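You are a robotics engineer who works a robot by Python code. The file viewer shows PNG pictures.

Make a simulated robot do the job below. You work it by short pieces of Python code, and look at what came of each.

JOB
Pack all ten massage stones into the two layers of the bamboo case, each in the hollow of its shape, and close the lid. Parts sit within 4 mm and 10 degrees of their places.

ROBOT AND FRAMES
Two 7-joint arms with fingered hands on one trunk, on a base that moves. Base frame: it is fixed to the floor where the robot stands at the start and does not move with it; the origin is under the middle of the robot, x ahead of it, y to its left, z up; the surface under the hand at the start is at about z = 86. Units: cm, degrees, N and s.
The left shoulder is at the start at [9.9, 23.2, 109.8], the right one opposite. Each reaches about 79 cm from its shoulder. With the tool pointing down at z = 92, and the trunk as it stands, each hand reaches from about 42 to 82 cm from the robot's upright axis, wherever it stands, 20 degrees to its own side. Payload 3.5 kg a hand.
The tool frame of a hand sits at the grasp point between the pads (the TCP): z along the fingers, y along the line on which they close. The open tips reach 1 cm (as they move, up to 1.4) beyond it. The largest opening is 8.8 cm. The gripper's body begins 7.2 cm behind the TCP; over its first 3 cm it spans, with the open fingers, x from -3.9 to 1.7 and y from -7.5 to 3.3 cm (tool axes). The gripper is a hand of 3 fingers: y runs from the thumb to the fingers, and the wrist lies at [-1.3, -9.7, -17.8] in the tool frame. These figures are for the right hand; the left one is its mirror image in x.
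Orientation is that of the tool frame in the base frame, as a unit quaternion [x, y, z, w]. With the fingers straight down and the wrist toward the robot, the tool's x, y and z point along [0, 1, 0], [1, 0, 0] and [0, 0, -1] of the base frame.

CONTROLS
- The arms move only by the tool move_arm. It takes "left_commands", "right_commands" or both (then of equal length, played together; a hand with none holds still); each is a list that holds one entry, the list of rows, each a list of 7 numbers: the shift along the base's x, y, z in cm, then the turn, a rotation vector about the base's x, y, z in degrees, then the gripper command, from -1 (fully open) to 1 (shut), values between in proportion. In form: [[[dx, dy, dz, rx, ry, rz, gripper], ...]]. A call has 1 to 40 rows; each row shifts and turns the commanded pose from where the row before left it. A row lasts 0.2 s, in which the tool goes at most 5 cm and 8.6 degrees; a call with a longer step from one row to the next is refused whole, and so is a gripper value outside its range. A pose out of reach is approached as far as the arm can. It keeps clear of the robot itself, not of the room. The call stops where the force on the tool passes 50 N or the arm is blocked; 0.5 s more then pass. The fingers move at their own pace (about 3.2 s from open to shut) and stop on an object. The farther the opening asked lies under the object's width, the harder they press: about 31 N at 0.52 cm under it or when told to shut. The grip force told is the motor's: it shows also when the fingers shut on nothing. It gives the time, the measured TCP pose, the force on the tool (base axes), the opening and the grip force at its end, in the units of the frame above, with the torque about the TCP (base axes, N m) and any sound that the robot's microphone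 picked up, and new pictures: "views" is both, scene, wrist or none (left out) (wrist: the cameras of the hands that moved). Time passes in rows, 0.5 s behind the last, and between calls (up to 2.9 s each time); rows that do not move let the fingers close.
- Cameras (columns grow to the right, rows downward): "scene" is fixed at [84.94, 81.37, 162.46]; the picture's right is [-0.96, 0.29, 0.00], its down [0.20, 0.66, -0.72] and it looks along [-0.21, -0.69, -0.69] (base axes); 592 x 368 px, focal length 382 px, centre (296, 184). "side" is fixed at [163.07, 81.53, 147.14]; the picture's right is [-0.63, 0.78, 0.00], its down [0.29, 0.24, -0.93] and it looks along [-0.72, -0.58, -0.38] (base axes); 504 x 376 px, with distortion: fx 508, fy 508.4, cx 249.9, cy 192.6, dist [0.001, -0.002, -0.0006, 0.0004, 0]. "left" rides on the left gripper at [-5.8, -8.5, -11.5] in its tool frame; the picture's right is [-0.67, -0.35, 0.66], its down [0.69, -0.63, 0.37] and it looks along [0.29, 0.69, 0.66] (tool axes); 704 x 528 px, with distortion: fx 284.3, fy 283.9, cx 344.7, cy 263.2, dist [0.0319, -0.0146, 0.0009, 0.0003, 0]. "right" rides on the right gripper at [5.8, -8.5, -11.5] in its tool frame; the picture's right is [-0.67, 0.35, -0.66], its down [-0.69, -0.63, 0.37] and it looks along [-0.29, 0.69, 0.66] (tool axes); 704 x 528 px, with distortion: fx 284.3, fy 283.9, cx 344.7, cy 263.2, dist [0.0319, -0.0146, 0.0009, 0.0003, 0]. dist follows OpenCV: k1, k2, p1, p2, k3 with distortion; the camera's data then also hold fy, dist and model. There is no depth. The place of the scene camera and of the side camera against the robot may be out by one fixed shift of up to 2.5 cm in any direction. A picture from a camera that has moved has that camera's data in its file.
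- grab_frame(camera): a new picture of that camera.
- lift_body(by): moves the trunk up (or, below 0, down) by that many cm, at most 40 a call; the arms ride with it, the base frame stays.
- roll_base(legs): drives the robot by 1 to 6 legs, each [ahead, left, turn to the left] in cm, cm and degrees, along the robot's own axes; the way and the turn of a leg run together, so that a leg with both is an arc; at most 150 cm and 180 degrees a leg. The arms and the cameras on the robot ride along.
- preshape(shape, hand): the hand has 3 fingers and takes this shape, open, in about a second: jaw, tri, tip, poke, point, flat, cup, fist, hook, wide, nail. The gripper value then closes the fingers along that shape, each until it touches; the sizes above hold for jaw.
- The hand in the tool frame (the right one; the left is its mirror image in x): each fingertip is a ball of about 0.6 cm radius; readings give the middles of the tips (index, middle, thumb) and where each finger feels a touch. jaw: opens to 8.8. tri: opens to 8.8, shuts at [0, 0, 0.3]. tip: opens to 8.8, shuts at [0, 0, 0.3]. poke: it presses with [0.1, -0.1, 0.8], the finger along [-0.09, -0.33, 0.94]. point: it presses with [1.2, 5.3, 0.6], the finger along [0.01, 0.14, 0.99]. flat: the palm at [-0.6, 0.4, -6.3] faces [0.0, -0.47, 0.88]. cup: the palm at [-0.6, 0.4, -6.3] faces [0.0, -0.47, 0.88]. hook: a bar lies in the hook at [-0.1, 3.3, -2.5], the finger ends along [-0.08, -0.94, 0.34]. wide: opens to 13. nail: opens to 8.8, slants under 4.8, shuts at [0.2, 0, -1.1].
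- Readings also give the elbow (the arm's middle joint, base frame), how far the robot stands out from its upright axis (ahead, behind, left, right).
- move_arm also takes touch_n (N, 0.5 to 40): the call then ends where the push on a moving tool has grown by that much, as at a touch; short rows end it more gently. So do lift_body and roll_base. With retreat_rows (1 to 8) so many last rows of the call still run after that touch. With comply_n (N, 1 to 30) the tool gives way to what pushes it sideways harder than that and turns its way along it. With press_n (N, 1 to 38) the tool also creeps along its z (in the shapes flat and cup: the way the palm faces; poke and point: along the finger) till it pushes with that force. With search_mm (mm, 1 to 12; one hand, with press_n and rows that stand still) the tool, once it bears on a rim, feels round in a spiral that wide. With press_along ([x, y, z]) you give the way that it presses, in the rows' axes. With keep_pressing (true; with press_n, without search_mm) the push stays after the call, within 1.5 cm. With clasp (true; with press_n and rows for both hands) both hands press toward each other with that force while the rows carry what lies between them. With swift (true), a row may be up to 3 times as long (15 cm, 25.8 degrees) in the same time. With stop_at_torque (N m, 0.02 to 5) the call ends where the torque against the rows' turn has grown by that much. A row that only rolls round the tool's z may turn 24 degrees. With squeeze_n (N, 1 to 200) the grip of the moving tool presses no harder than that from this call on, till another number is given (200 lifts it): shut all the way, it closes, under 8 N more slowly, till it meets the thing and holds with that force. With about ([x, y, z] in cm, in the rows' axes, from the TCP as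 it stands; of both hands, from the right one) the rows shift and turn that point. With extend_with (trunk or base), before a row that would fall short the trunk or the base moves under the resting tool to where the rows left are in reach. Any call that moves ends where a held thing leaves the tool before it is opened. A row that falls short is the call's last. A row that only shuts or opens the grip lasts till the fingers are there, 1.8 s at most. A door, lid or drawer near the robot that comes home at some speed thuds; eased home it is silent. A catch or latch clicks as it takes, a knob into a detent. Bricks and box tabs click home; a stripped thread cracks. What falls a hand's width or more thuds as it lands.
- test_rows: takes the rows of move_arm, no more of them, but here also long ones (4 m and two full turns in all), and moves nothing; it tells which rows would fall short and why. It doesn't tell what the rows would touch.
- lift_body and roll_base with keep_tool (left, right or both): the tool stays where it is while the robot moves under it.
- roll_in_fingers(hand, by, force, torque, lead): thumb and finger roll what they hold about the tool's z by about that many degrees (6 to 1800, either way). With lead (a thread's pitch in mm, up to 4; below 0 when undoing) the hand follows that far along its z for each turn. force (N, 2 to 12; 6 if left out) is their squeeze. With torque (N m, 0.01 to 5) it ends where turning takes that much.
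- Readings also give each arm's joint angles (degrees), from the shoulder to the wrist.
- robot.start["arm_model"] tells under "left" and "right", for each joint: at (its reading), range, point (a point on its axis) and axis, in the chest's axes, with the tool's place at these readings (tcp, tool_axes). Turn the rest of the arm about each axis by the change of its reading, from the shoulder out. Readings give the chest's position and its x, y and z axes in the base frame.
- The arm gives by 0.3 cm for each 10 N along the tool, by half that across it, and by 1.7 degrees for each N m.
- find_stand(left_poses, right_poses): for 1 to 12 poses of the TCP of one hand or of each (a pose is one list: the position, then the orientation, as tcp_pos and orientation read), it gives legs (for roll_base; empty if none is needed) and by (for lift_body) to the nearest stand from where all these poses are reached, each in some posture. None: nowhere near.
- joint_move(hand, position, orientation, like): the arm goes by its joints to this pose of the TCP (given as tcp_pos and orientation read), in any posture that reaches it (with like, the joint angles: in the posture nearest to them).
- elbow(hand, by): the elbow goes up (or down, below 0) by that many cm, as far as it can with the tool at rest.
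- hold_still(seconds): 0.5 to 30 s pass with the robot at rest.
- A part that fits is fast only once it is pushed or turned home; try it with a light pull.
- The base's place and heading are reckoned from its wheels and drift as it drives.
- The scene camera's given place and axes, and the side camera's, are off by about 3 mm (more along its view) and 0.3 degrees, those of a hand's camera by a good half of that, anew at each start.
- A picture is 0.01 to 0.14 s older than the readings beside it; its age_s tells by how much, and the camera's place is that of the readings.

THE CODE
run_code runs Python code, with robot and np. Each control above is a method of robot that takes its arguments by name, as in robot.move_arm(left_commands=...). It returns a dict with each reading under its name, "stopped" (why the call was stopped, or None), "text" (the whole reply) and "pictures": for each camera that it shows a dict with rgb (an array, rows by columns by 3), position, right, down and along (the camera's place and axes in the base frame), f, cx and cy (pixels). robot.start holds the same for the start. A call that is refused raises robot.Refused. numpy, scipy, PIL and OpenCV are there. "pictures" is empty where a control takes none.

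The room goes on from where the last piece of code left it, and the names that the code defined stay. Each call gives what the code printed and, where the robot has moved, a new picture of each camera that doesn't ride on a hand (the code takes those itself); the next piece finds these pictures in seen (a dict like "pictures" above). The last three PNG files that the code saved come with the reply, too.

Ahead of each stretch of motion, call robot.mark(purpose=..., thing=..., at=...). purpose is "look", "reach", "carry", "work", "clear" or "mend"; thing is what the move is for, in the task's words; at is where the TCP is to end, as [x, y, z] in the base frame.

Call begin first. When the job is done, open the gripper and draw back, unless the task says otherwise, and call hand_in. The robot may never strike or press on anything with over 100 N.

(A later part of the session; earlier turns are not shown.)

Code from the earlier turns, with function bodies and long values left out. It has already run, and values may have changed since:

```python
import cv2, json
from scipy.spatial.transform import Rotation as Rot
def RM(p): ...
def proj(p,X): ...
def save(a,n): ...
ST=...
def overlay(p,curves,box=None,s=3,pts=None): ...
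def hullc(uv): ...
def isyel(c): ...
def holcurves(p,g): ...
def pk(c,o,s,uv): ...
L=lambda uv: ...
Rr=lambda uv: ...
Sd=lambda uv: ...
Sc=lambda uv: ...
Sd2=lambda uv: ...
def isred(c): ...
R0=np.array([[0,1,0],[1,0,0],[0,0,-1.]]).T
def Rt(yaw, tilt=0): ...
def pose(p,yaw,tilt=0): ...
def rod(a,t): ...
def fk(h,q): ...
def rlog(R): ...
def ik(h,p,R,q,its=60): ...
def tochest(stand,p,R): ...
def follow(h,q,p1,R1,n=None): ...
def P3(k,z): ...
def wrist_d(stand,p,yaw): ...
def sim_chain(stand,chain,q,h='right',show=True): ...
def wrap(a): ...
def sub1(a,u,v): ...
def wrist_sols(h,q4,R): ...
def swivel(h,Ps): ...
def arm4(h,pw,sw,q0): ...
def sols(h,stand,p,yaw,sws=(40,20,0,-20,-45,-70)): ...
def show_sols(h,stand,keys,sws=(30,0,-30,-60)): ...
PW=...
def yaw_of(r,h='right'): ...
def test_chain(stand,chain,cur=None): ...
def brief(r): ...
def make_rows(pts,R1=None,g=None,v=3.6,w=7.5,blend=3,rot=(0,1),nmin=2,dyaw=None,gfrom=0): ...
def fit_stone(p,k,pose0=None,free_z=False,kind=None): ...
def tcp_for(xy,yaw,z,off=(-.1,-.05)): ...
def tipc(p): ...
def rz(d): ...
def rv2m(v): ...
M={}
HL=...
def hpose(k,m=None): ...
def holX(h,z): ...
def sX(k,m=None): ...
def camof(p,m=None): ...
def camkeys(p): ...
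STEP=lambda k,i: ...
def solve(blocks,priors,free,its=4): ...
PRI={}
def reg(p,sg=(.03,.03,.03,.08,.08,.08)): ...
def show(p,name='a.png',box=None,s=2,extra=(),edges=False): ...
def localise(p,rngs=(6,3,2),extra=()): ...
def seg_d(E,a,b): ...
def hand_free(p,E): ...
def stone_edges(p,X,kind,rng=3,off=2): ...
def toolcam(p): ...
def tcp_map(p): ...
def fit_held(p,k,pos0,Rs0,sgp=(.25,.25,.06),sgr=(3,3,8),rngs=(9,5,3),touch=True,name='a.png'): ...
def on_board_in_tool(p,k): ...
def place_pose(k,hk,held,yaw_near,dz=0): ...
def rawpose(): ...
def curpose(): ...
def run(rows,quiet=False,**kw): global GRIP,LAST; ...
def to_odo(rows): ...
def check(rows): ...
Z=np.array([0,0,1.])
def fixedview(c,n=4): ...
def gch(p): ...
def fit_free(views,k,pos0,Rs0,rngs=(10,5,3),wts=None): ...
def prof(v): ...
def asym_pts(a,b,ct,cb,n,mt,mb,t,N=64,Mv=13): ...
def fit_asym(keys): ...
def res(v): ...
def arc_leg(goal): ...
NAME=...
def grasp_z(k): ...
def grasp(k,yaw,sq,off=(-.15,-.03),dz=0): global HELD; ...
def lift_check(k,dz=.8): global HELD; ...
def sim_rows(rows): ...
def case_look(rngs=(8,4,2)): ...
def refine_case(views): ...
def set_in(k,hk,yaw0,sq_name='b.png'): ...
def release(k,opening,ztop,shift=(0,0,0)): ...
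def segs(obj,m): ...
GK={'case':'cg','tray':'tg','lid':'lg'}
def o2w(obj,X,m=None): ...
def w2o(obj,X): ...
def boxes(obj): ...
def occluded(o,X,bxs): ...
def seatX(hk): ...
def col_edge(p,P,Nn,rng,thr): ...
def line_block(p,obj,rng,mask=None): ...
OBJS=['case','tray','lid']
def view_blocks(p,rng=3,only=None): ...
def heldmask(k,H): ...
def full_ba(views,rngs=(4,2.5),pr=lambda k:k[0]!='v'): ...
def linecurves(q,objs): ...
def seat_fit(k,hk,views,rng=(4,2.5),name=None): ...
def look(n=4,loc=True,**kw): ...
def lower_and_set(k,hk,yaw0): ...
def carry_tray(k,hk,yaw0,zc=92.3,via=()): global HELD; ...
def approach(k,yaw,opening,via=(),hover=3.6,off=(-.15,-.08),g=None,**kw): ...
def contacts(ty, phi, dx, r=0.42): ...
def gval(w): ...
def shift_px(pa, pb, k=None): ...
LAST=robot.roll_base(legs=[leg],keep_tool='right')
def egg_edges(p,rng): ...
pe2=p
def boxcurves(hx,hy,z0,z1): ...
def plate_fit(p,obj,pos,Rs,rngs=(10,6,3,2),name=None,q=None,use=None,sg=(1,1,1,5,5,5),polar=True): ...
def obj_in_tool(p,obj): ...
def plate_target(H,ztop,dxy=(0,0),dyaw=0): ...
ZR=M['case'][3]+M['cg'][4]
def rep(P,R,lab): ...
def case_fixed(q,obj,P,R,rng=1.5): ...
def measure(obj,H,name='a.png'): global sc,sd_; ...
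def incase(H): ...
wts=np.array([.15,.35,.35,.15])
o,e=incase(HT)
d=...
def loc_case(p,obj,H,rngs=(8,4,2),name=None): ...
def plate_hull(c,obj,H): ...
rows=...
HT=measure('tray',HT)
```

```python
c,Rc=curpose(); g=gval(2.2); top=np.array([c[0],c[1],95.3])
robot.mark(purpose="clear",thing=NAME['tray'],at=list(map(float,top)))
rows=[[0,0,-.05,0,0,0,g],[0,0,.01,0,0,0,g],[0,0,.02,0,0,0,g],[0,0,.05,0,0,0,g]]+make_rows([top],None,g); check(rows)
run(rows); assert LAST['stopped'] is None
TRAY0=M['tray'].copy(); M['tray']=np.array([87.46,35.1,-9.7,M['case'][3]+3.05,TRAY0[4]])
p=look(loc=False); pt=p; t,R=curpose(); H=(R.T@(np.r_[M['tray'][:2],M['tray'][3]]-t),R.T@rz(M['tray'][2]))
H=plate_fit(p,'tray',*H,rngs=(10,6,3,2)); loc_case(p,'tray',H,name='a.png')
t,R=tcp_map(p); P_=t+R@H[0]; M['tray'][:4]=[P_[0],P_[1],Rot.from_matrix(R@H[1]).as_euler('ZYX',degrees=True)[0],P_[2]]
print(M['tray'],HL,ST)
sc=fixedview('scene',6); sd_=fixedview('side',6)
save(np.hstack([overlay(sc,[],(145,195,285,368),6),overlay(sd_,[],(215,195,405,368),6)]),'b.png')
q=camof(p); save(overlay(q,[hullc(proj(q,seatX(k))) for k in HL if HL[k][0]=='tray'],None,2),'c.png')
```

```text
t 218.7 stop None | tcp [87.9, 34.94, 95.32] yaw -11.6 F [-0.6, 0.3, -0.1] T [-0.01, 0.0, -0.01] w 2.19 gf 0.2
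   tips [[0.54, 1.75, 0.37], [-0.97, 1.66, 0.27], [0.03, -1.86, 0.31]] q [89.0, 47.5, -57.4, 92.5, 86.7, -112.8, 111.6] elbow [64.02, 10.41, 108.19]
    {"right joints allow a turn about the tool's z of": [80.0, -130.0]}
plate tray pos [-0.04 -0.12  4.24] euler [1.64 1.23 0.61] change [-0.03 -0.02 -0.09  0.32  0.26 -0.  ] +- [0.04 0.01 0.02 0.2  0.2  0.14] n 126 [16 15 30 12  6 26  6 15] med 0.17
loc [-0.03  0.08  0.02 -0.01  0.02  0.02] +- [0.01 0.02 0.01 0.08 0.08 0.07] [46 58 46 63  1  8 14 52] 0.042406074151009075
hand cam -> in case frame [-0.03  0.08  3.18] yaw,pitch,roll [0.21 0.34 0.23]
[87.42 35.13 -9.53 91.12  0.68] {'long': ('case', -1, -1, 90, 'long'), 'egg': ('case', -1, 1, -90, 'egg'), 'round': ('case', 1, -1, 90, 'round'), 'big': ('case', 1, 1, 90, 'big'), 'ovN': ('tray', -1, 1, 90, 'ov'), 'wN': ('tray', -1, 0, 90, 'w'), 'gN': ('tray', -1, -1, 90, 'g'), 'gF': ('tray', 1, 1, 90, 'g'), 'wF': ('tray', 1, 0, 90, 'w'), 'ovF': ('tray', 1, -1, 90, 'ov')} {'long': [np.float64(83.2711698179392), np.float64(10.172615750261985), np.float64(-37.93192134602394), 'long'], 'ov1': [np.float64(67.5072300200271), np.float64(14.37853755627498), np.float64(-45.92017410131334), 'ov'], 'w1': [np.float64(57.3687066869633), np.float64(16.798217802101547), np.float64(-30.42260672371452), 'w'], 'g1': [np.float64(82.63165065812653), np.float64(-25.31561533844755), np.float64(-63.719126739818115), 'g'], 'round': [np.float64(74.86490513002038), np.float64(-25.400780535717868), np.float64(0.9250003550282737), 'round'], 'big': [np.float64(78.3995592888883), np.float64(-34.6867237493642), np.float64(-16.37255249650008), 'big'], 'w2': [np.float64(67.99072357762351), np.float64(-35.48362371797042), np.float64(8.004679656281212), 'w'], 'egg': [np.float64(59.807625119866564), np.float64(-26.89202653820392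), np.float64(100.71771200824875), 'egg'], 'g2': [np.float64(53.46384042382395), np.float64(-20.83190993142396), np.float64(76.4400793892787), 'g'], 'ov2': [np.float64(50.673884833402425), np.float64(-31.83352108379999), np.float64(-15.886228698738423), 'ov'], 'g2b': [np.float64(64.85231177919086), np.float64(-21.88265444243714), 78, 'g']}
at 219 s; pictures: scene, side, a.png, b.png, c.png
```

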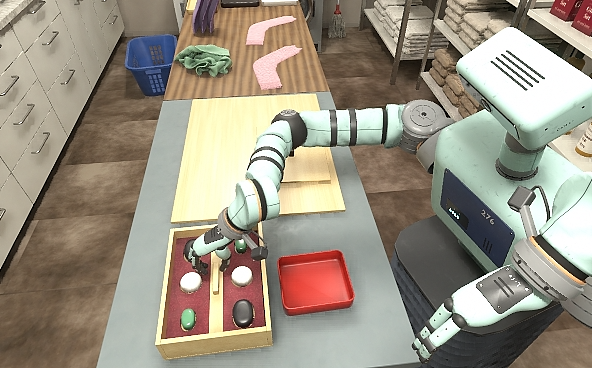

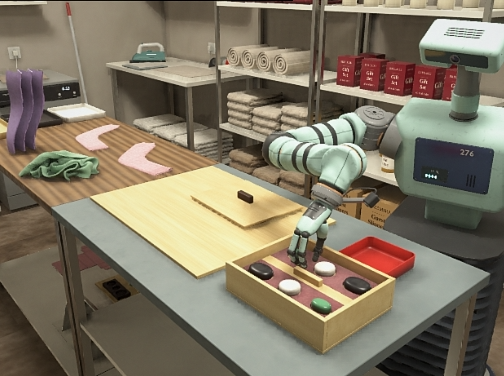

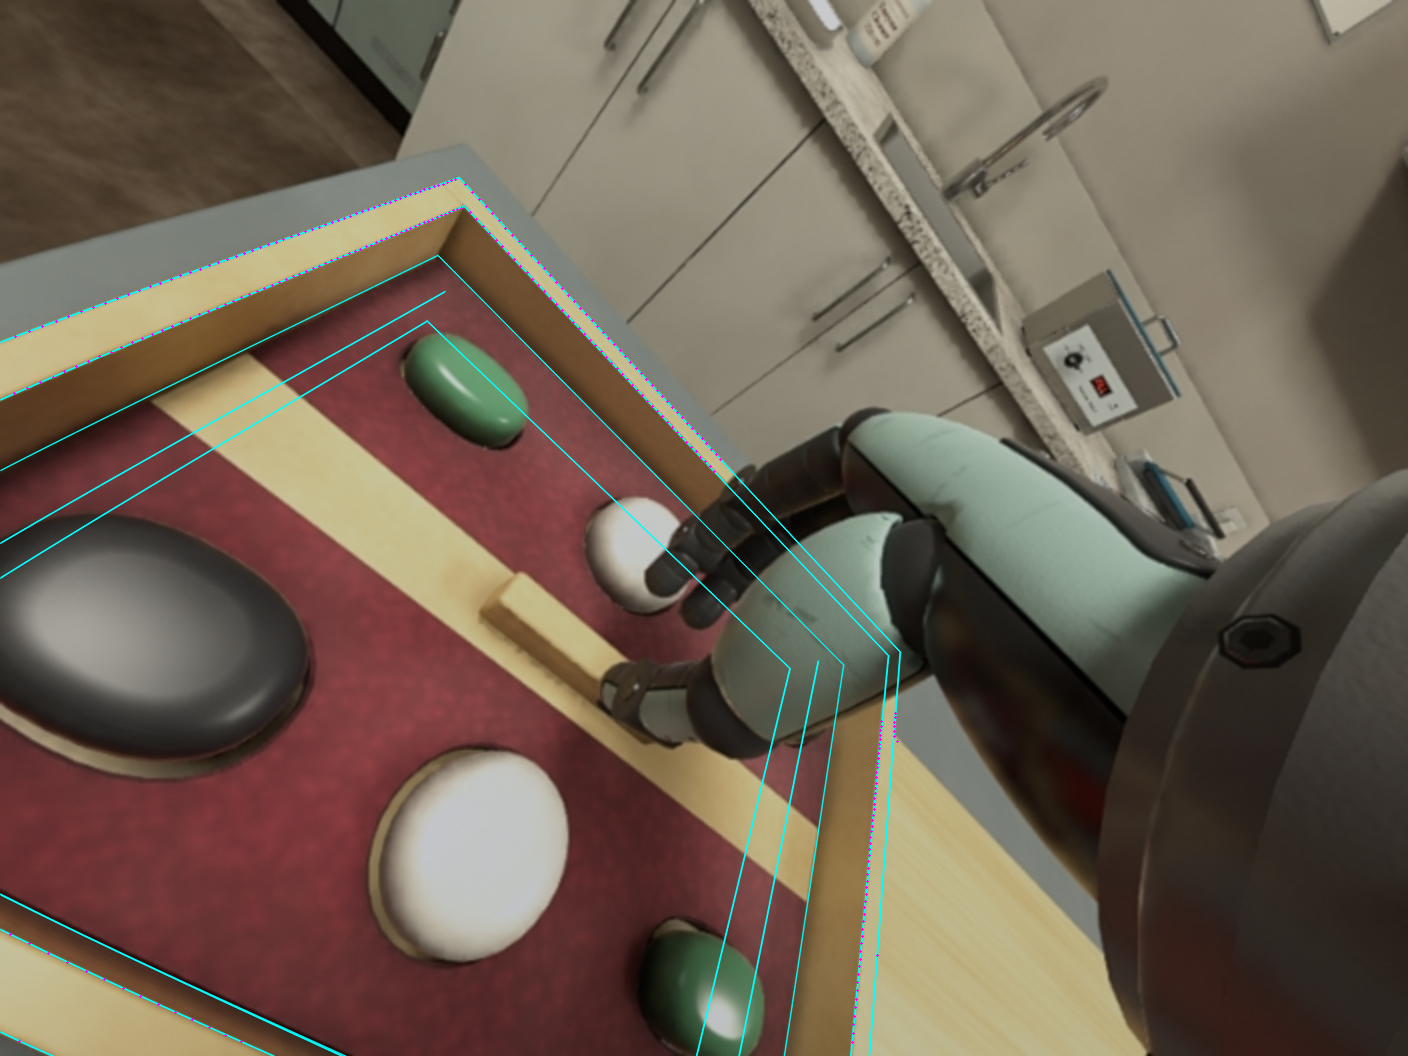

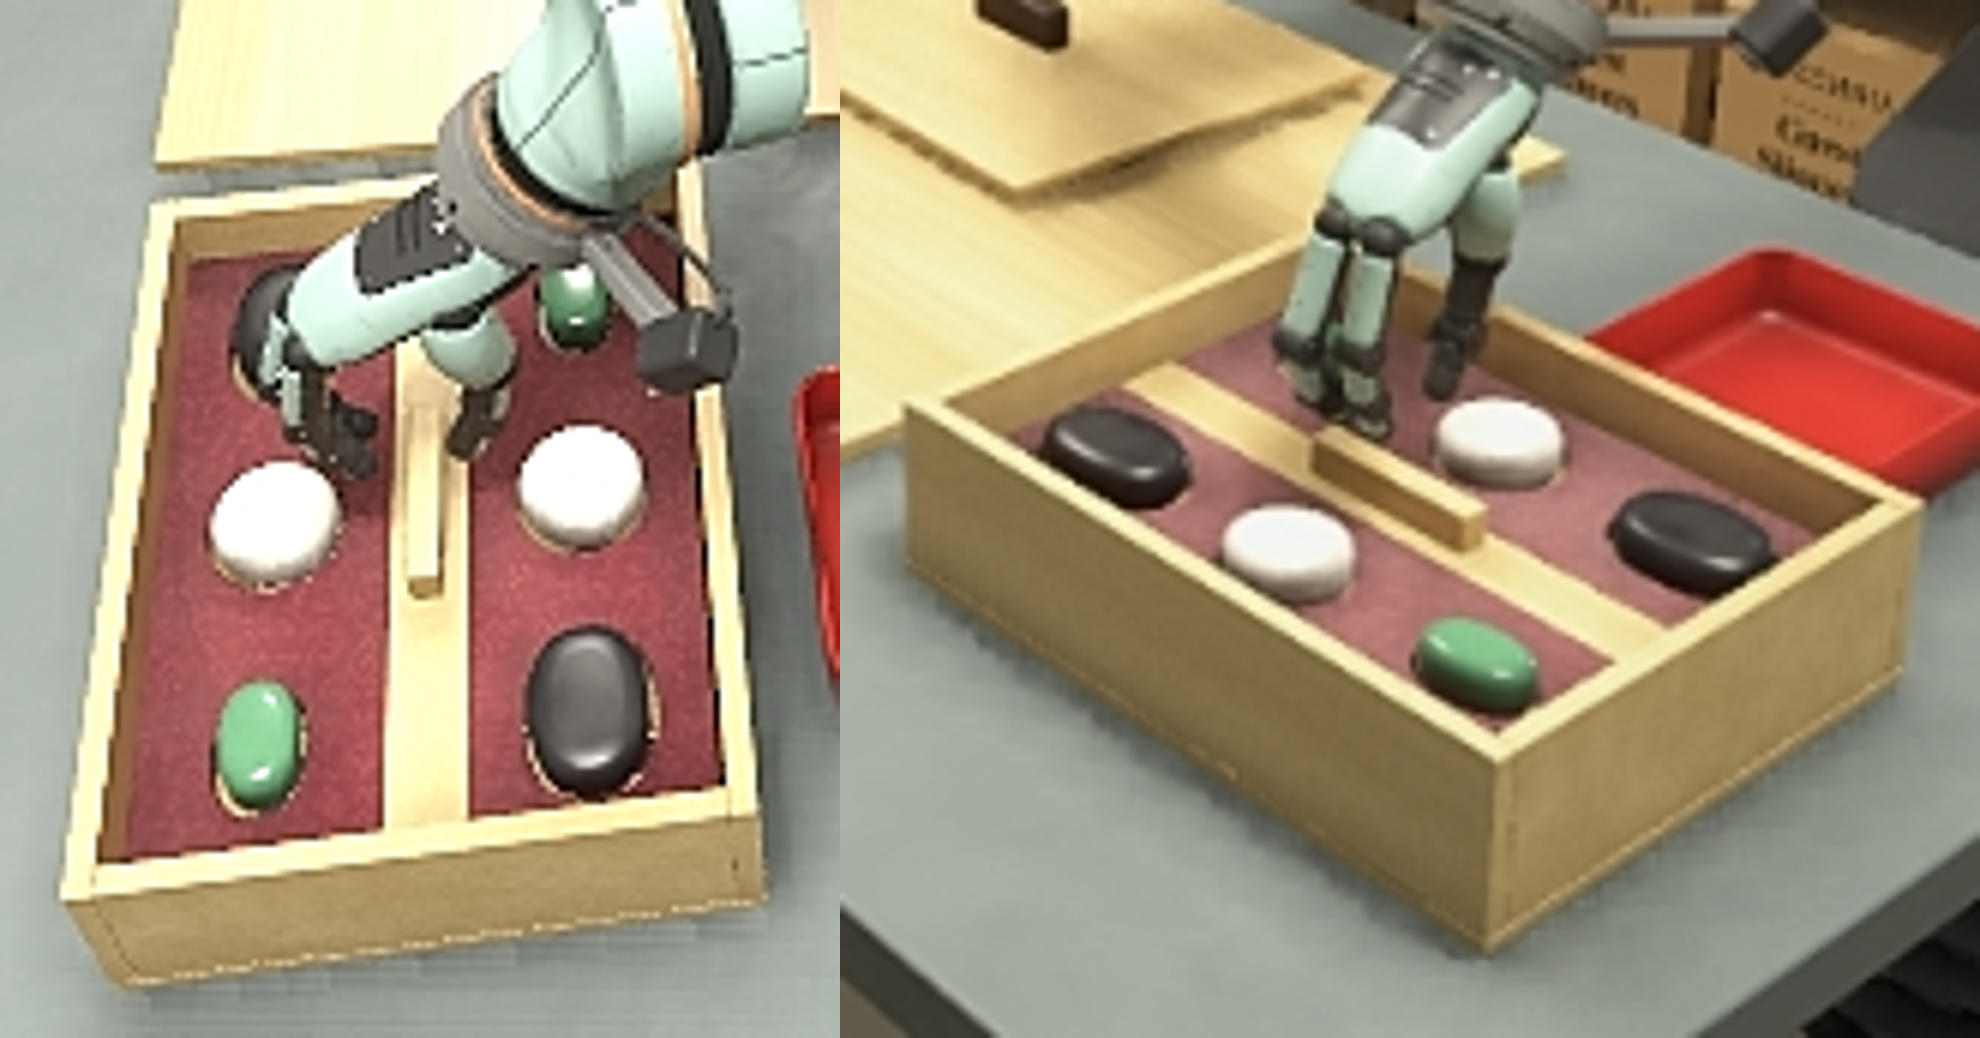

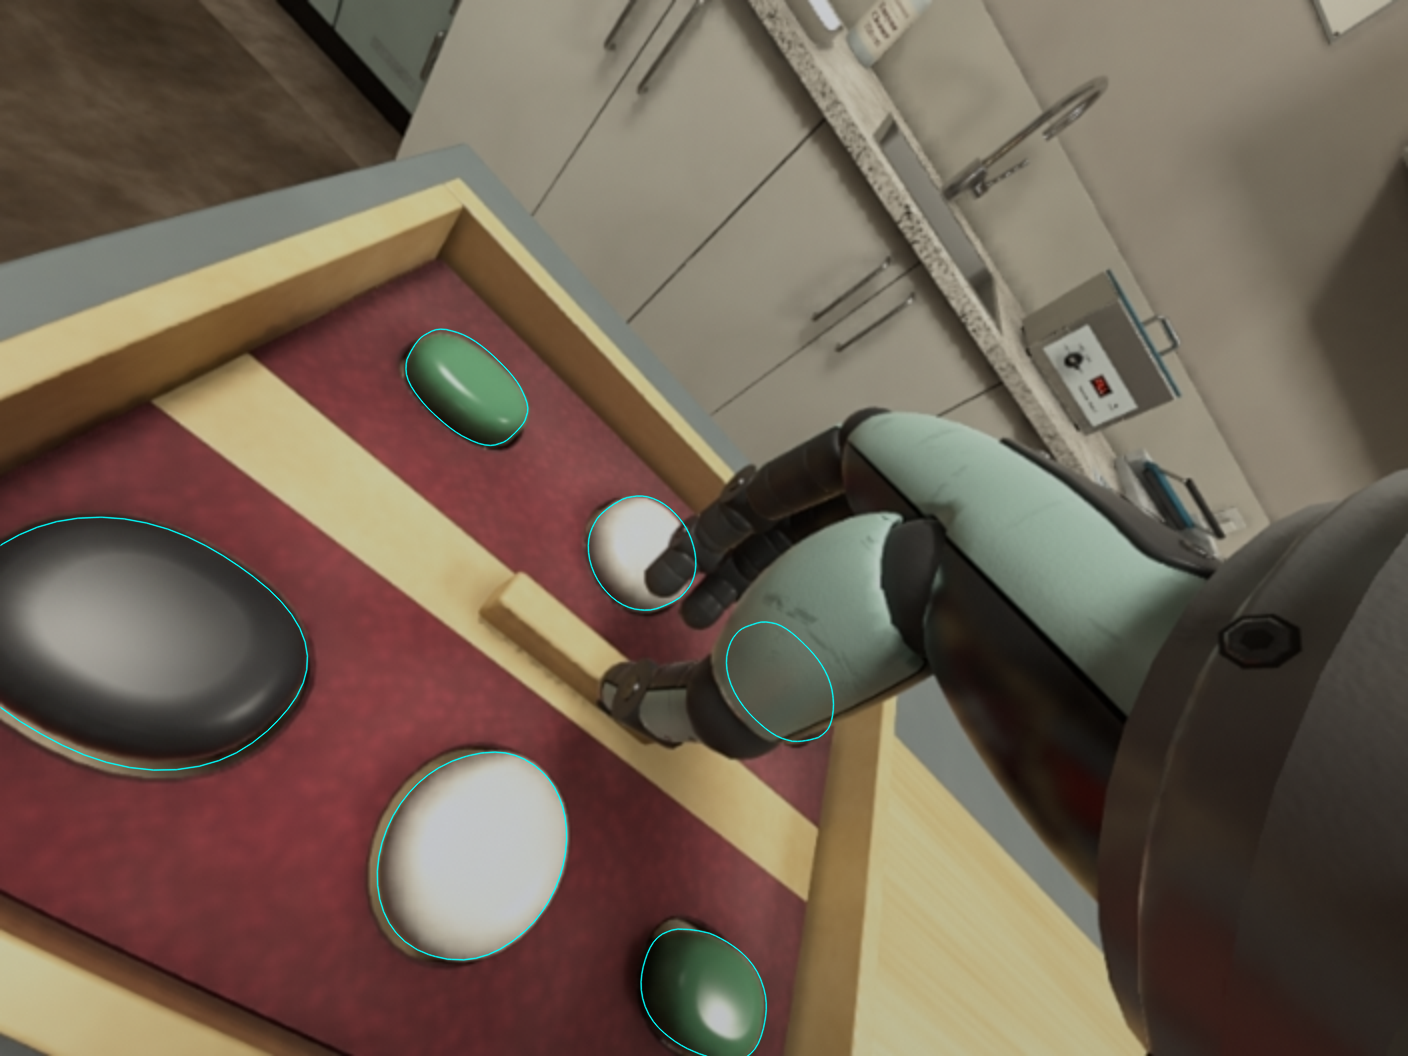

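```python
ly=M['lid'][2]; tl=tcp_for(M['lid'],ly,M['lid'][3]+1.45,(-.05,-.1)); c,_=curpose()
rows=make_rows([c+(tl-c)*[.42,.42,0]+Z*.7,tl+Z*2.8],Rt(ly),gval(2.9),blend=10); check(rows+[[0,0,-2.8,0,0,0,0]])
robot.mark(purpose="reach",thing=NAME['lid'],at=list(map(float,tl)))
run(rows); assert LAST['stopped'] is None
OBJS[:]=['lid']
p=look(); phl=p; q=camof(p)
save(overlay(q,linecurves(q,['lid'])+[proj(q,o2w('lid',c_)) for c_ in boxcurves(.6,2.95,0,2.3)],None,2,p['edges']),'a.png')
sc=fixedview('scene',6); sd_=fixedview('side',6)
cv=lambda q:[hullc(proj(q,seatX(k))) for k in HL if HL[k][0]=='tray']
save(np.hstack([overlay(sc,cv(sc),(145,195,285,368),6),overlay(sd_,cv(sd_),(215,195,405,368),6)]),'b.png')
q=camof(pe2); L=[proj(q,o2w('case',np.array([[9.52,11.72,0],[9.52,11.72,h],[9.52,12.55,h],[9.52,11.72,h]]))) for h in(2.0,)]
L2=[proj(q,o2w('case',np.array([[-9.52,11.72,2.0],[-6,11.72,2.0],[-6,12.55,2.0],[-9.52,12.55,2.0]])))]
save(np.hstack([overlay(q,L,(385,345,465,405),8),overlay(q,L2,(255,225,335,285),8)]),'c.png')
```

```text
t 222.7 stop None | tcp [59.82, -4.63, 92.46] yaw -13.6 F [-0.2, 0.2, -0.6] T [0.0, -0.01, -0.01] w 2.72 gf 0.0
   tips [[0.5, 1.98, 0.26], [-0.94, 2.01, 0.24], [0.01, -2.12, 0.24]] q [61.5, 147.0, -82.9, 134.5, 87.7, -22.7, 47.1] elbow [26.06, -1.82, 126.48]
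    {"right joints allow a turn about the tool's z of": [0.0, 0.0]}
loc v83 [-0.07 -0.08 -0.05 -0.04  0.02  0.03] +- [0.03 0.03 0.04 0.12 0.11 0.11] n 1 med 0.32 {}
   tcp by sight [59.53 -4.66 92.48] rot [-13.3  -0.2   0.1]
at 223 s; pictures: scene, side, a.png, b.png, c.png
```

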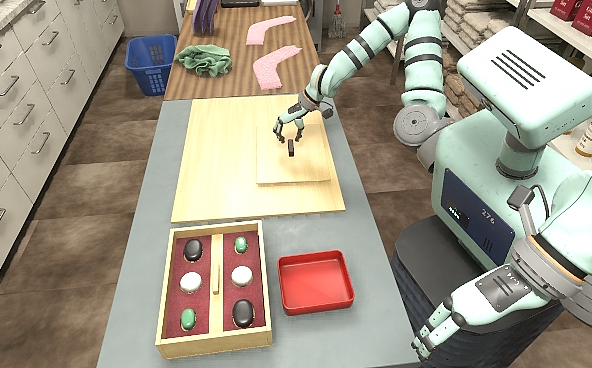

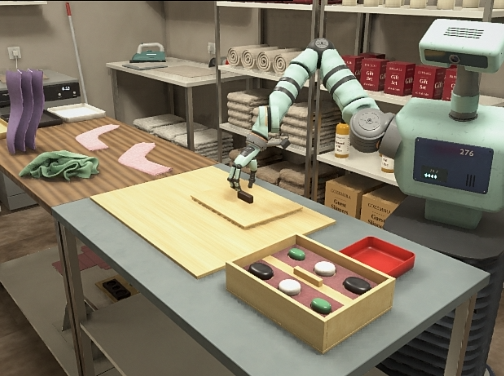

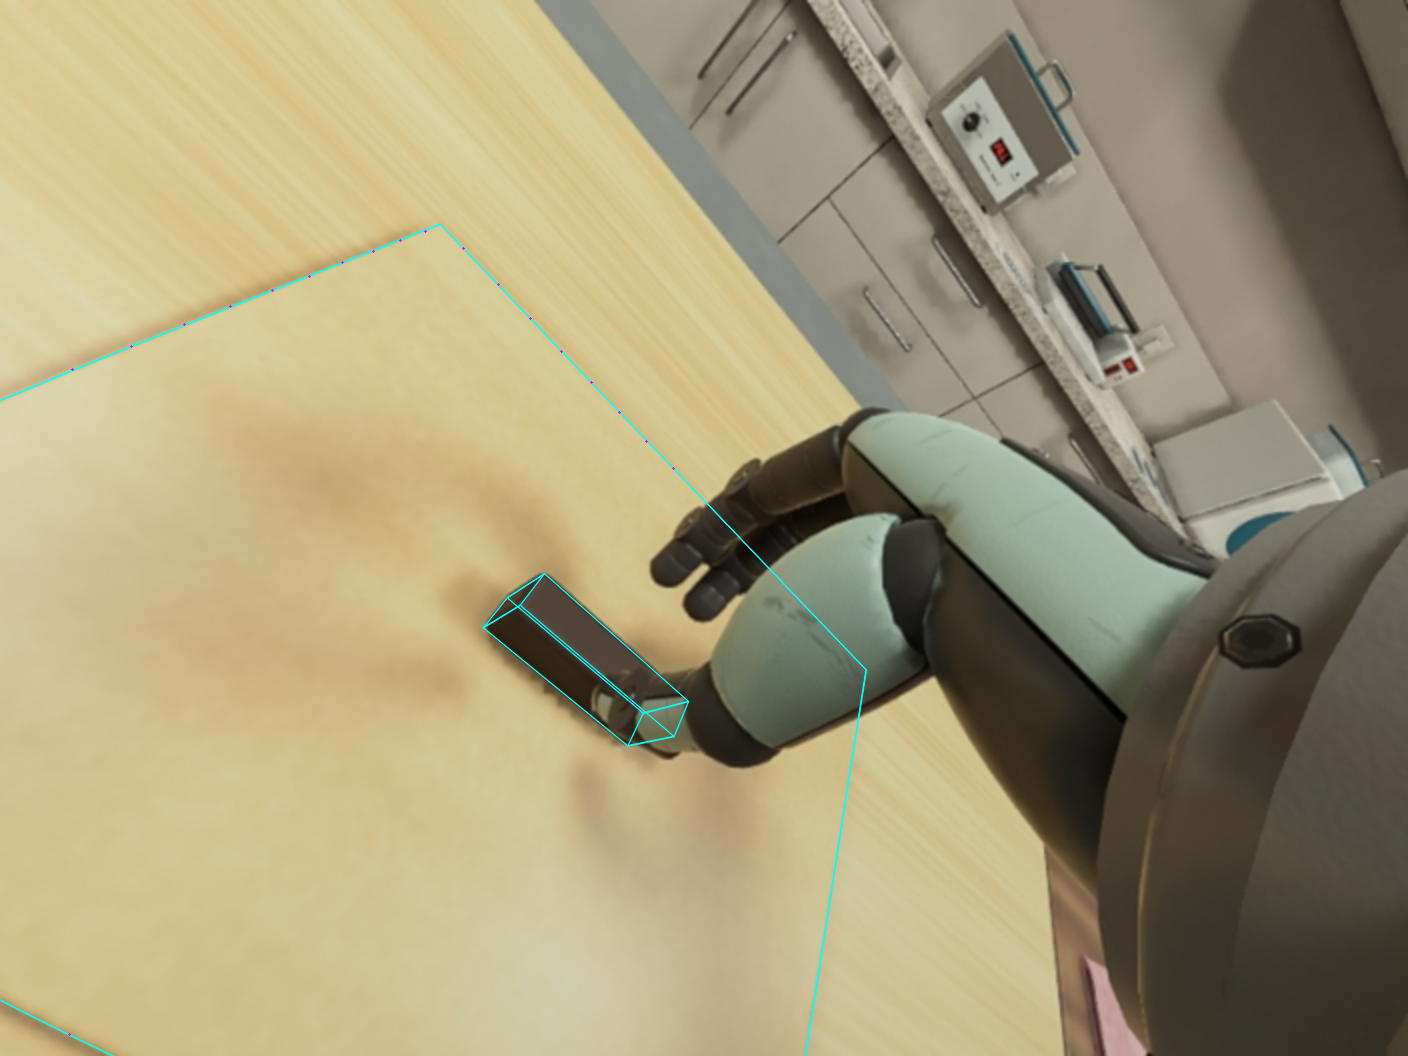

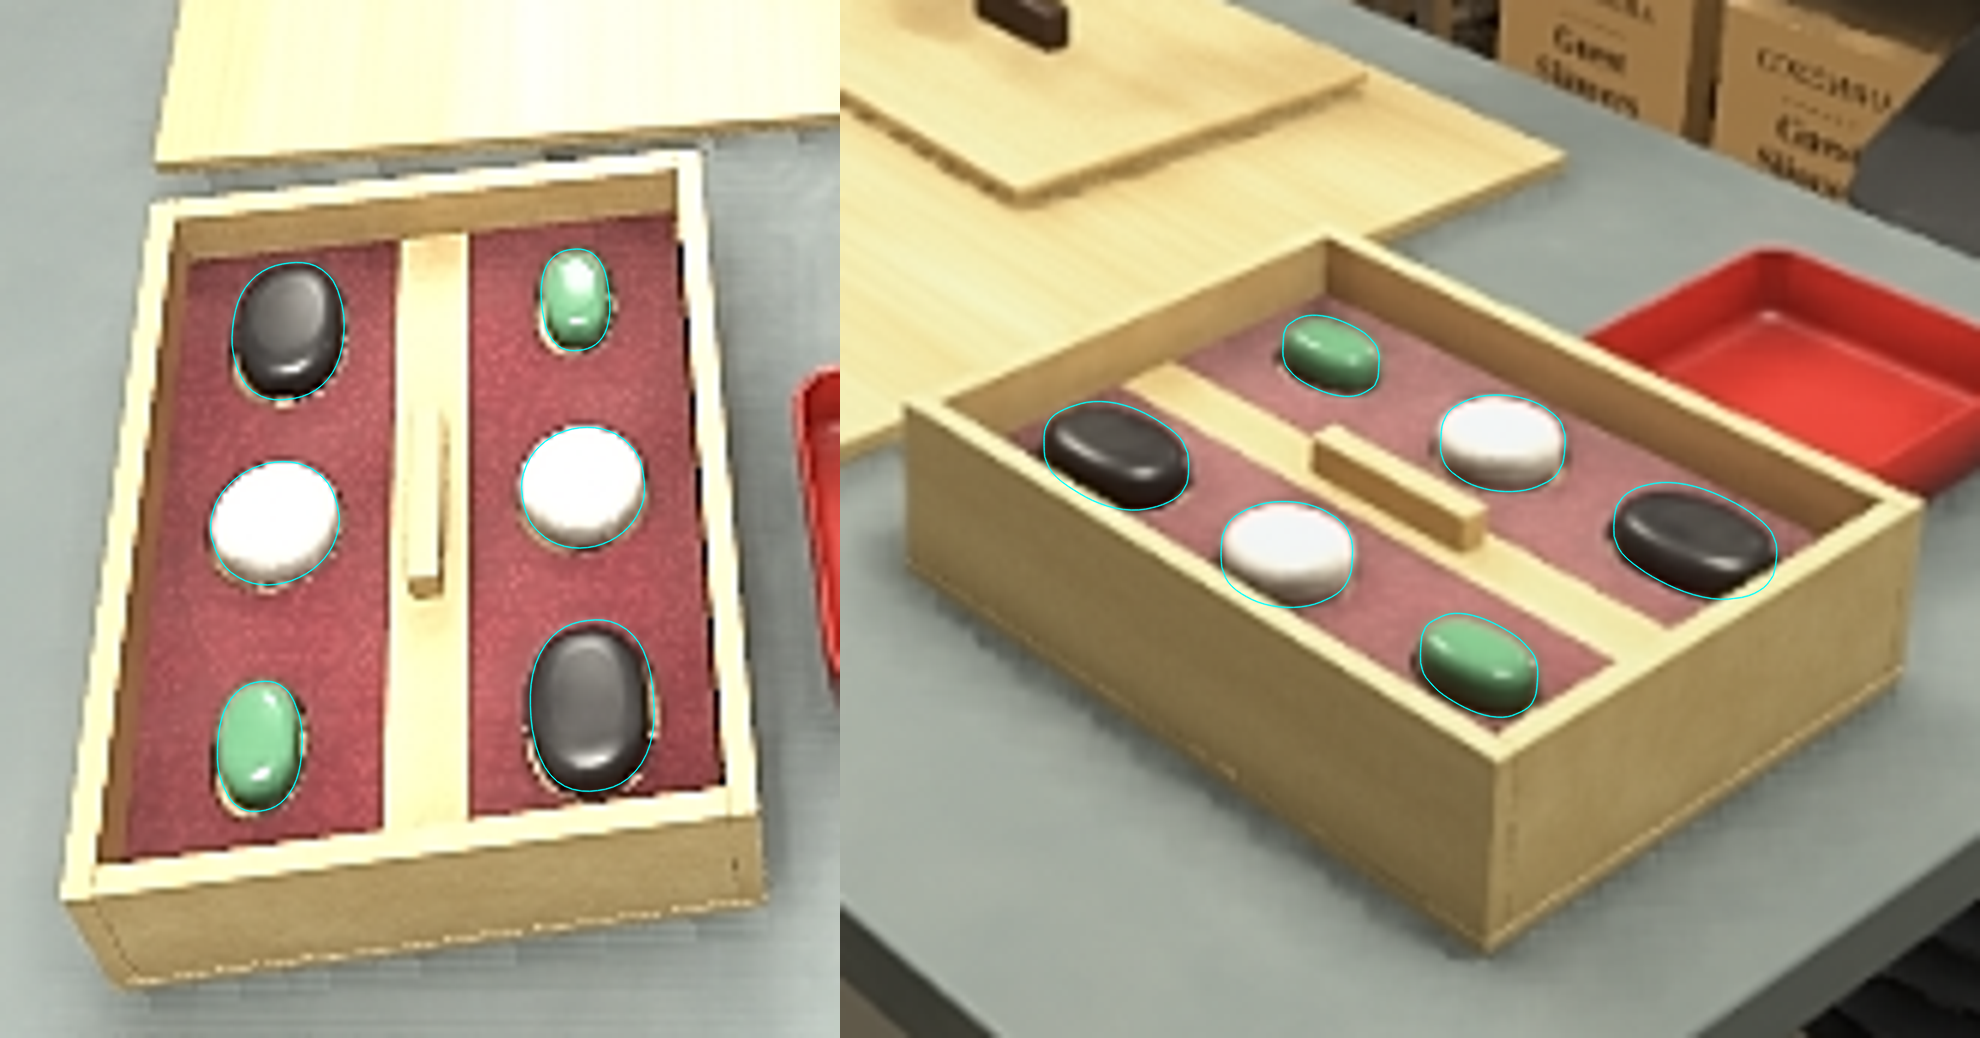

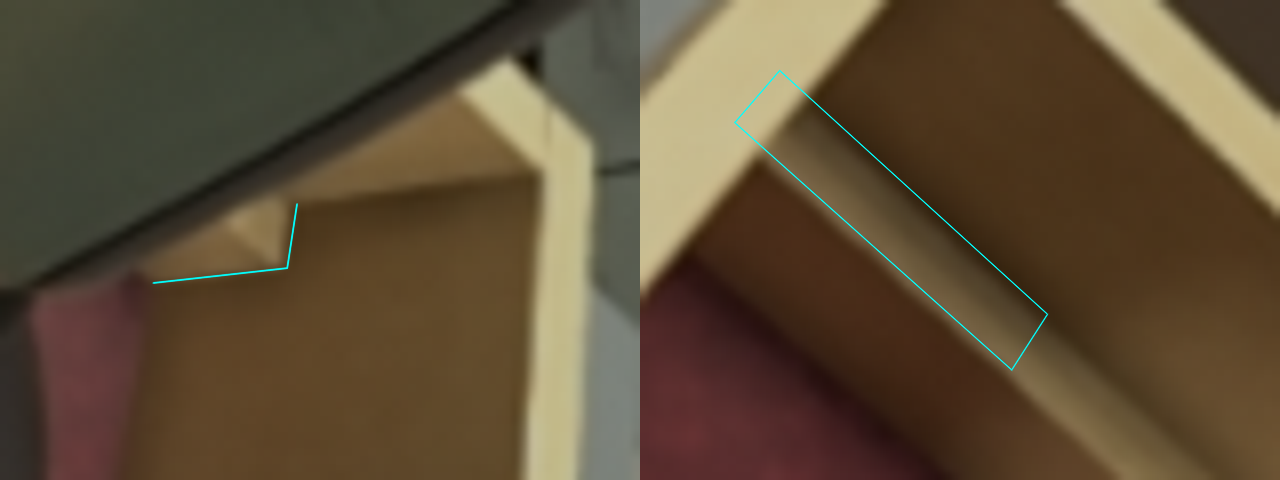

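```python
H0=plate_fit(phl,'lid',*obj_in_tool(phl,'lid'),rngs=(4,3,2),sg=(.2,.2,.1,.2,.2,.5))
tl=tcp_for(M['lid'],ly,M['lid'][3]+1.5,(-.05,-.12))
rows=make_rows([tl],Rt(ly),v=1.6,rot=(0,.6))+[[0,0,0,0,0,0,1]]; print(robot.test_rows(right_commands=[to_odo(rows)])['text']); check(rows)
run(rows,squeeze_n=22); assert LAST['stopped'] is None
p=look(); pgl=p; HLd=plate_fit(p,'lid',*obj_in_tool(p,'lid'),rngs=(8,5,3,2),name='a.png',sg=(.3,.3,.1,.3,.3,2))
t,R=tcp_map(p); print('lid in map',(t+R@HLd[0]).round(2),Rot.from_matrix(R@HLd[1]).as_euler('ZYX',degrees=True).round(2))
```

```text
plate lid pos [ 0.06 -0.32  4.25] euler [-0.07  0.06 -0.02] change [ 0.02 -0.01  0.05 -0.13  0.09  0.17] +- [0.05 0.04 0.03 0.36 0.31 0.26] n 45 [16 20  2  7] med 0.19
every row is in reach
right fingertips at the last pose, as now bent (base frame): [[61.6, -4.5, 89.4], [61.2, -6.0, 89.4], [57.5, -4.0, 89.4]]
t 225.9 stop None | tcp [59.35, -4.6, 89.81] yaw -13.8 F [-1.0, -0.5, -0.1] T [-0.01, 0.01, -0.03] w 0.97 gf 22.3
   tips [[0.72, 1.15, 0.34], [-0.85, 1.05, 0.32], [0.09, -1.21, 0.19]] q [65.2, 143.6, -89.6, 135.5, 71.2, -23.2, 60.2] elbow [26.55, -3.44, 124.76]
    {'right_touch': [[0.63, 0.8, 0.33], [-0.92, 0.88, 0.33], [0.1, -0.82, 0.21]], "right joints allow a turn about the tool's z of": [80.0, 0.0]}
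loc v84 [-0.04 -0.13 -0.06 -0.05  0.03 -0.01] +- [0.07 0.03 0.04 0.11 0.11 0.11] n 1 med 0.34 {}
   tcp by sight [59.31 -4.61 89.72] rot [-13.5  -0.2   0.1]
plate lid pos [ 0.08 -0.02  1.49] euler [ 0.19  0.13 -0.12] change [ 0.03  0.05  0.04 -0.06 -0.01  0.03] +- [0.05 0.04 0.03 0.28 0.24 0.23] n 41 [13 20  1  7] med 0.23
lid in map [59.31 -4.52 88.23] [-13.27  -0.06  -0.01]
at 226 s; pictures: scene, side, a.png
```

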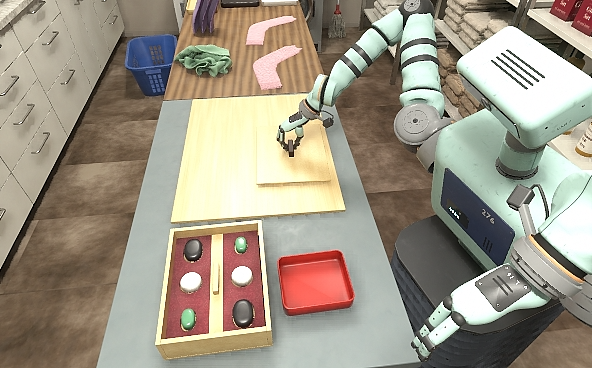

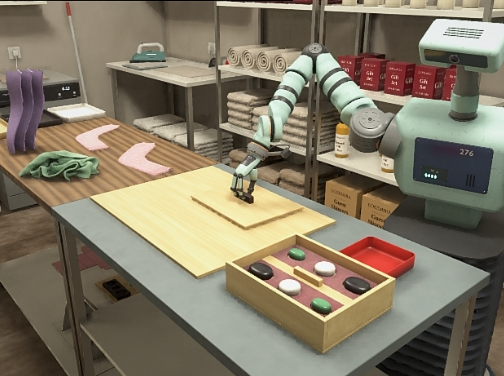

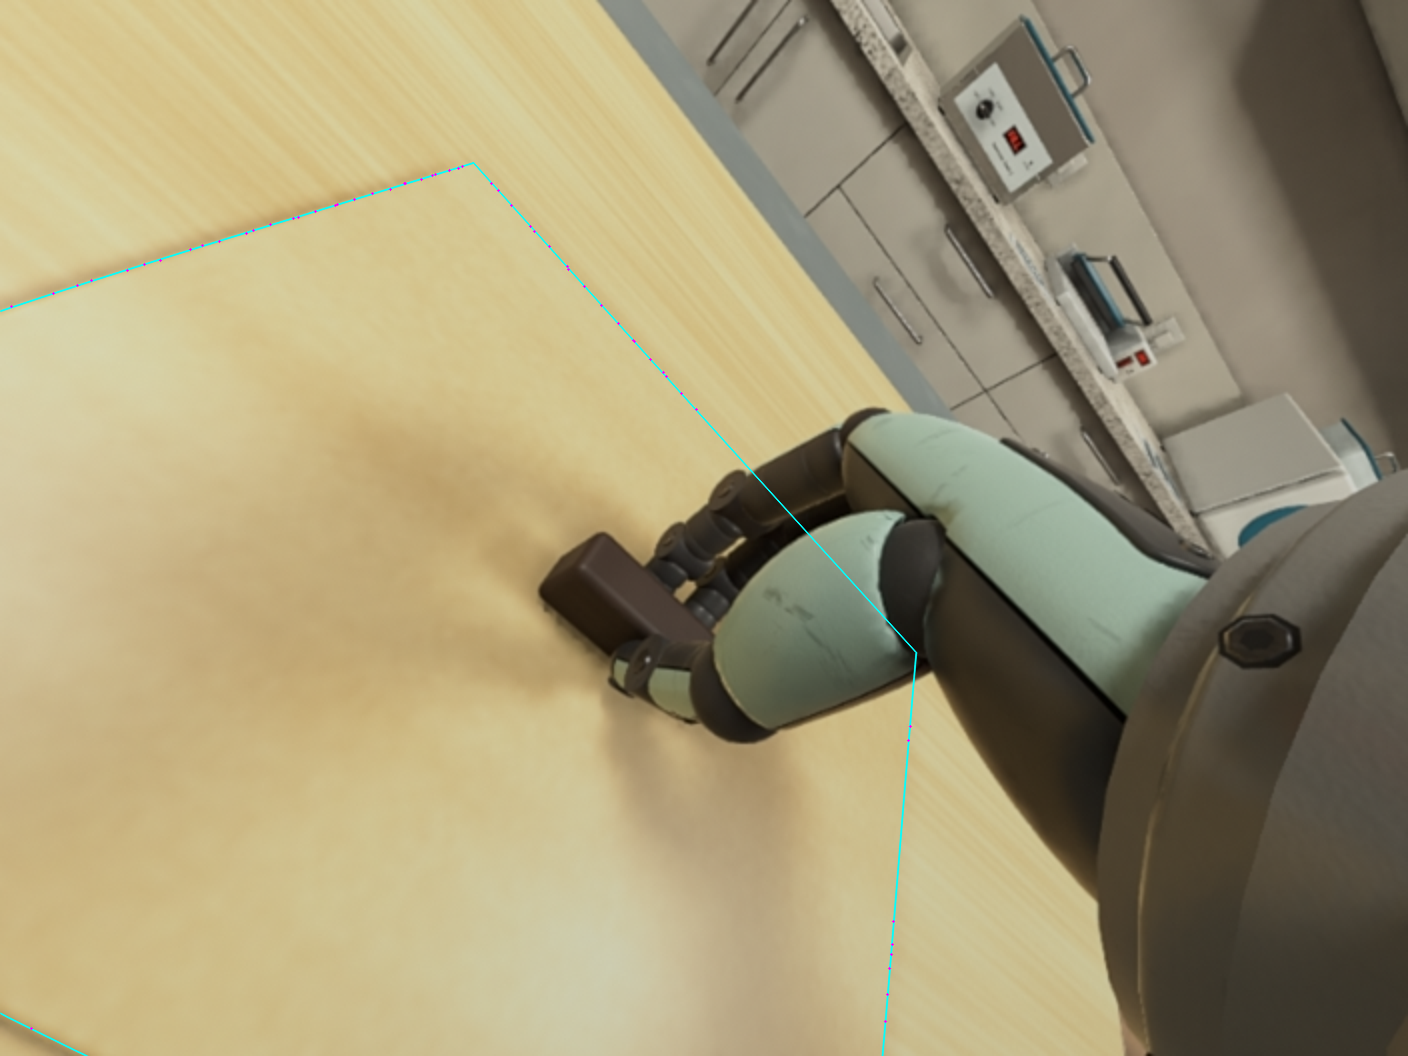

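```python
tp,Rp=plate_target(HLd,ZR+.6); c,_=curpose(); OBJS[:]=[]
robot.mark(purpose="carry",thing=NAME['lid'],at=list(map(float,tp)))
rows=make_rows([c+[.2,.3,3.5],c+[6.5,9,7.5]],None,v=2.4,blend=3); check(rows)
run(rows); assert LAST['stopped'] is None
p=look(loc=False); H2=plate_fit(p,'lid',*HLd,rngs=(20,12,6,3,2),name='a.png',sg=(.15,.15,.1,4,4,4))
```

```text
t 228.1 stop None | tcp [66.14, 4.42, 97.23] yaw -13.6 F [-0.7, -0.6, -4.1] T [-0.02, 0.02, -0.01] w 0.95 gf 21.9
   tips [[0.82, 1.04, 0.34], [-0.95, 1.13, 0.41], [0.09, -1.21, 0.19]] q [57.3, 136.3, -53.2, 137.9, 93.5, -48.3, 75.7] elbow [31.03, -4.0, 126.02]
    {'right_touch': [[0.86, 0.87, 0.28], [-0.94, 0.78, 0.43], [0.12, -0.77, 0.23]], "right joints allow a turn about the tool's z of": [50.0, -90.0]}
plate lid pos [1.61 0.03 1.66] euler [-3.47 -6.75 -7.44] change [ 1.53  0.05  0.17 -6.66 -7.51  4.07] +- [0.22 0.28 0.05 1.22 1.17 0.96] n 36 [14 20  0  2] med 0.02
at 228 s; pictures: scene, side, a.png
```

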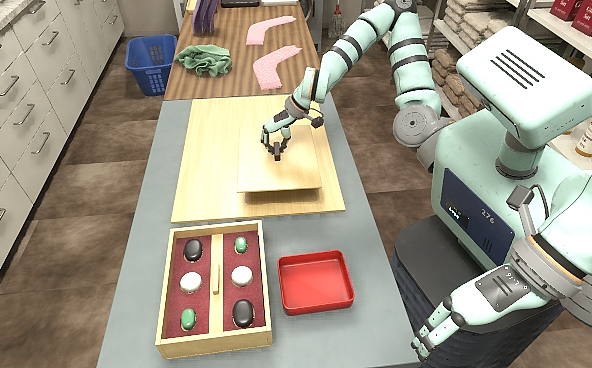

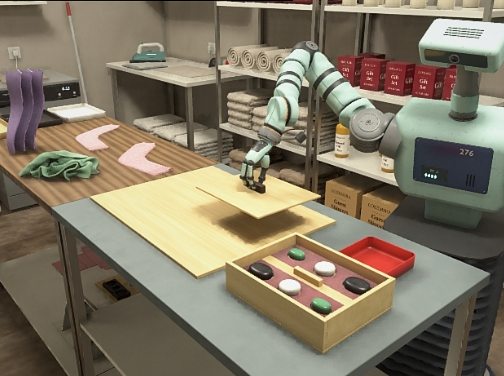

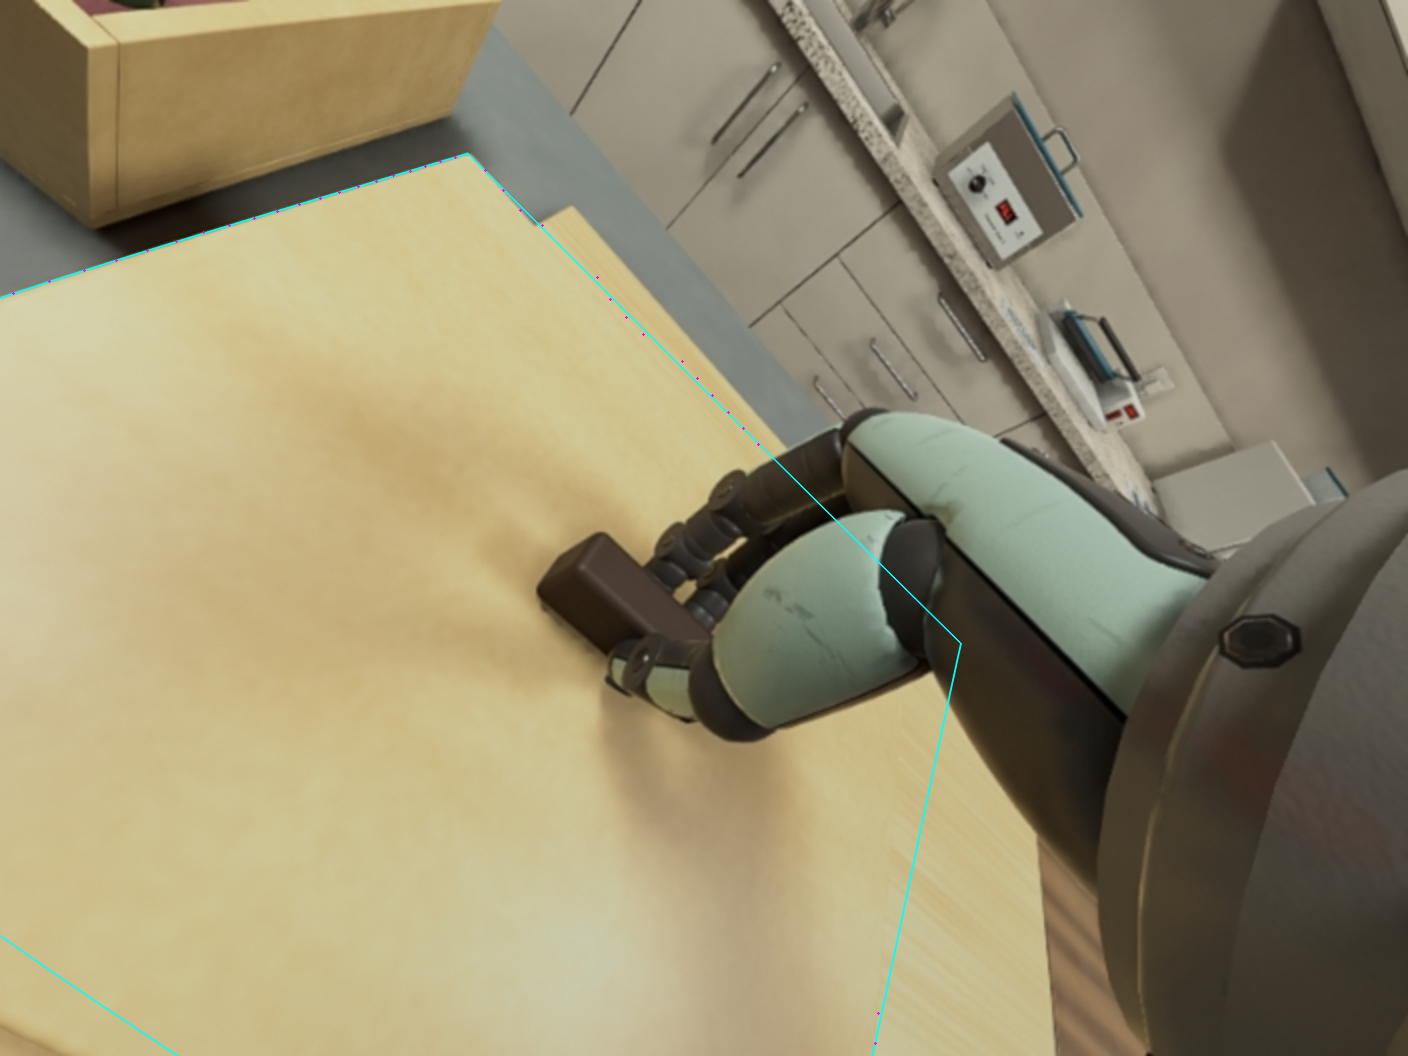

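```python
pll=p
H2=plate_fit(p,'lid',*HLd,rngs=(9,5,3),sg=(.03,.03,.03,1,1,1),use=lambda E,ii:(E[:,1]<150)&(E[:,0]<265)|(ii==2))
H2=plate_fit(p,'lid',*H2,rngs=(3,2),name='a.png',sg=(.05,.05,.05,1,1,1))
assert np.abs(Rot.from_matrix(R0@H2[1]).as_euler('ZYX',degrees=True)).max()<2.5
HLd=H2
tp,Rp=plate_target(HLd,ZR+1.1+.8); c,_=curpose(); print(c,tp)
rows=make_rows([c+(tp-c)*[.25,.25,0]+Z*.8,[tp[0]-1.2,tp[1]-1.7,98],tp],Rp,v=2.5,blend=[6,3],rot=(0,.8)); print(len(rows)); check(rows+[[0,0,-1.5,0,0,0,1]])
run(rows); assert LAST['stopped'] is None
p=look(loc=False); plc=p; H2=plate_fit(p,'lid',*HLd,rngs=(9,5,3,2),name='c.png',sg=(.06,.06,.06,1.5,1.5,2))
t,R=curpose(); rep(t+R@H2[0],R@H2[1],'kinematic')
sc=fixedview('scene',8); sd_=fixedview('side',8)
save(np.hstack([overlay(sc,[],(145,195,285,368),6),overlay(sd_,[],(215,195,405,368),6)]),'b.png')
```

```text
plate lid pos [ 0.13 -0.01  1.49] euler [0.89 0.42 1.26] change [ 0.05  0.01  0.    0.3   1.38 -0.69] +- [0.09 0.06 0.05 0.67 0.74 0.39] n 23 [ 3 19  1  0] med 0.02
plate lid pos [ 0.13 -0.01  1.47] euler [0.87 0.4  1.16] change [ 0.01 -0.   -0.01 -0.02 -0.1   0.02] +- [0.05 0.04 0.03 0.36 0.28 0.23] n 27 [ 3 19  1  4] med 0.01
[65.88  4.5  97.23] [87.42 34.95 96.61]
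18
t 232.8 stop None | tcp [87.79, 34.76, 96.61] yaw -11.0 F [-0.4, 0.4, -4.3] T [0.02, 0.01, 0.0] w 0.91 gf 21.9
   tips [[0.52, 1.23, 0.33], [-1.02, 0.9, 0.32], [0.23, -1.24, 0.28]] q [87.8, 46.0, -52.3, 91.9, 88.8, -119.0, 111.1] elbow [64.38, 11.36, 107.16]
    {'right_touch': [[0.43, 0.94, 0.32], [-0.93, 0.56, 0.19], [0.14, -0.81, 0.31]], "right joints allow a turn about the tool's z of": [80.0, -130.0]}
plate lid pos [ 0.33 -0.01  1.36] euler [1.12 1.75 1.67] change [ 0.19 -0.   -0.11  1.36  0.49 -0.24] +- [0.2  0.1  0.08 1.12 1.12 0.71] n 26 [ 7 18  0  1] med 0.12
kinematic -> in case frame [-0.03  0.19  7.3 ] yaw,pitch,roll [0.14 1.58 0.47]
at 233 s; pictures: scene, side, a.png, c.png, b.png
```

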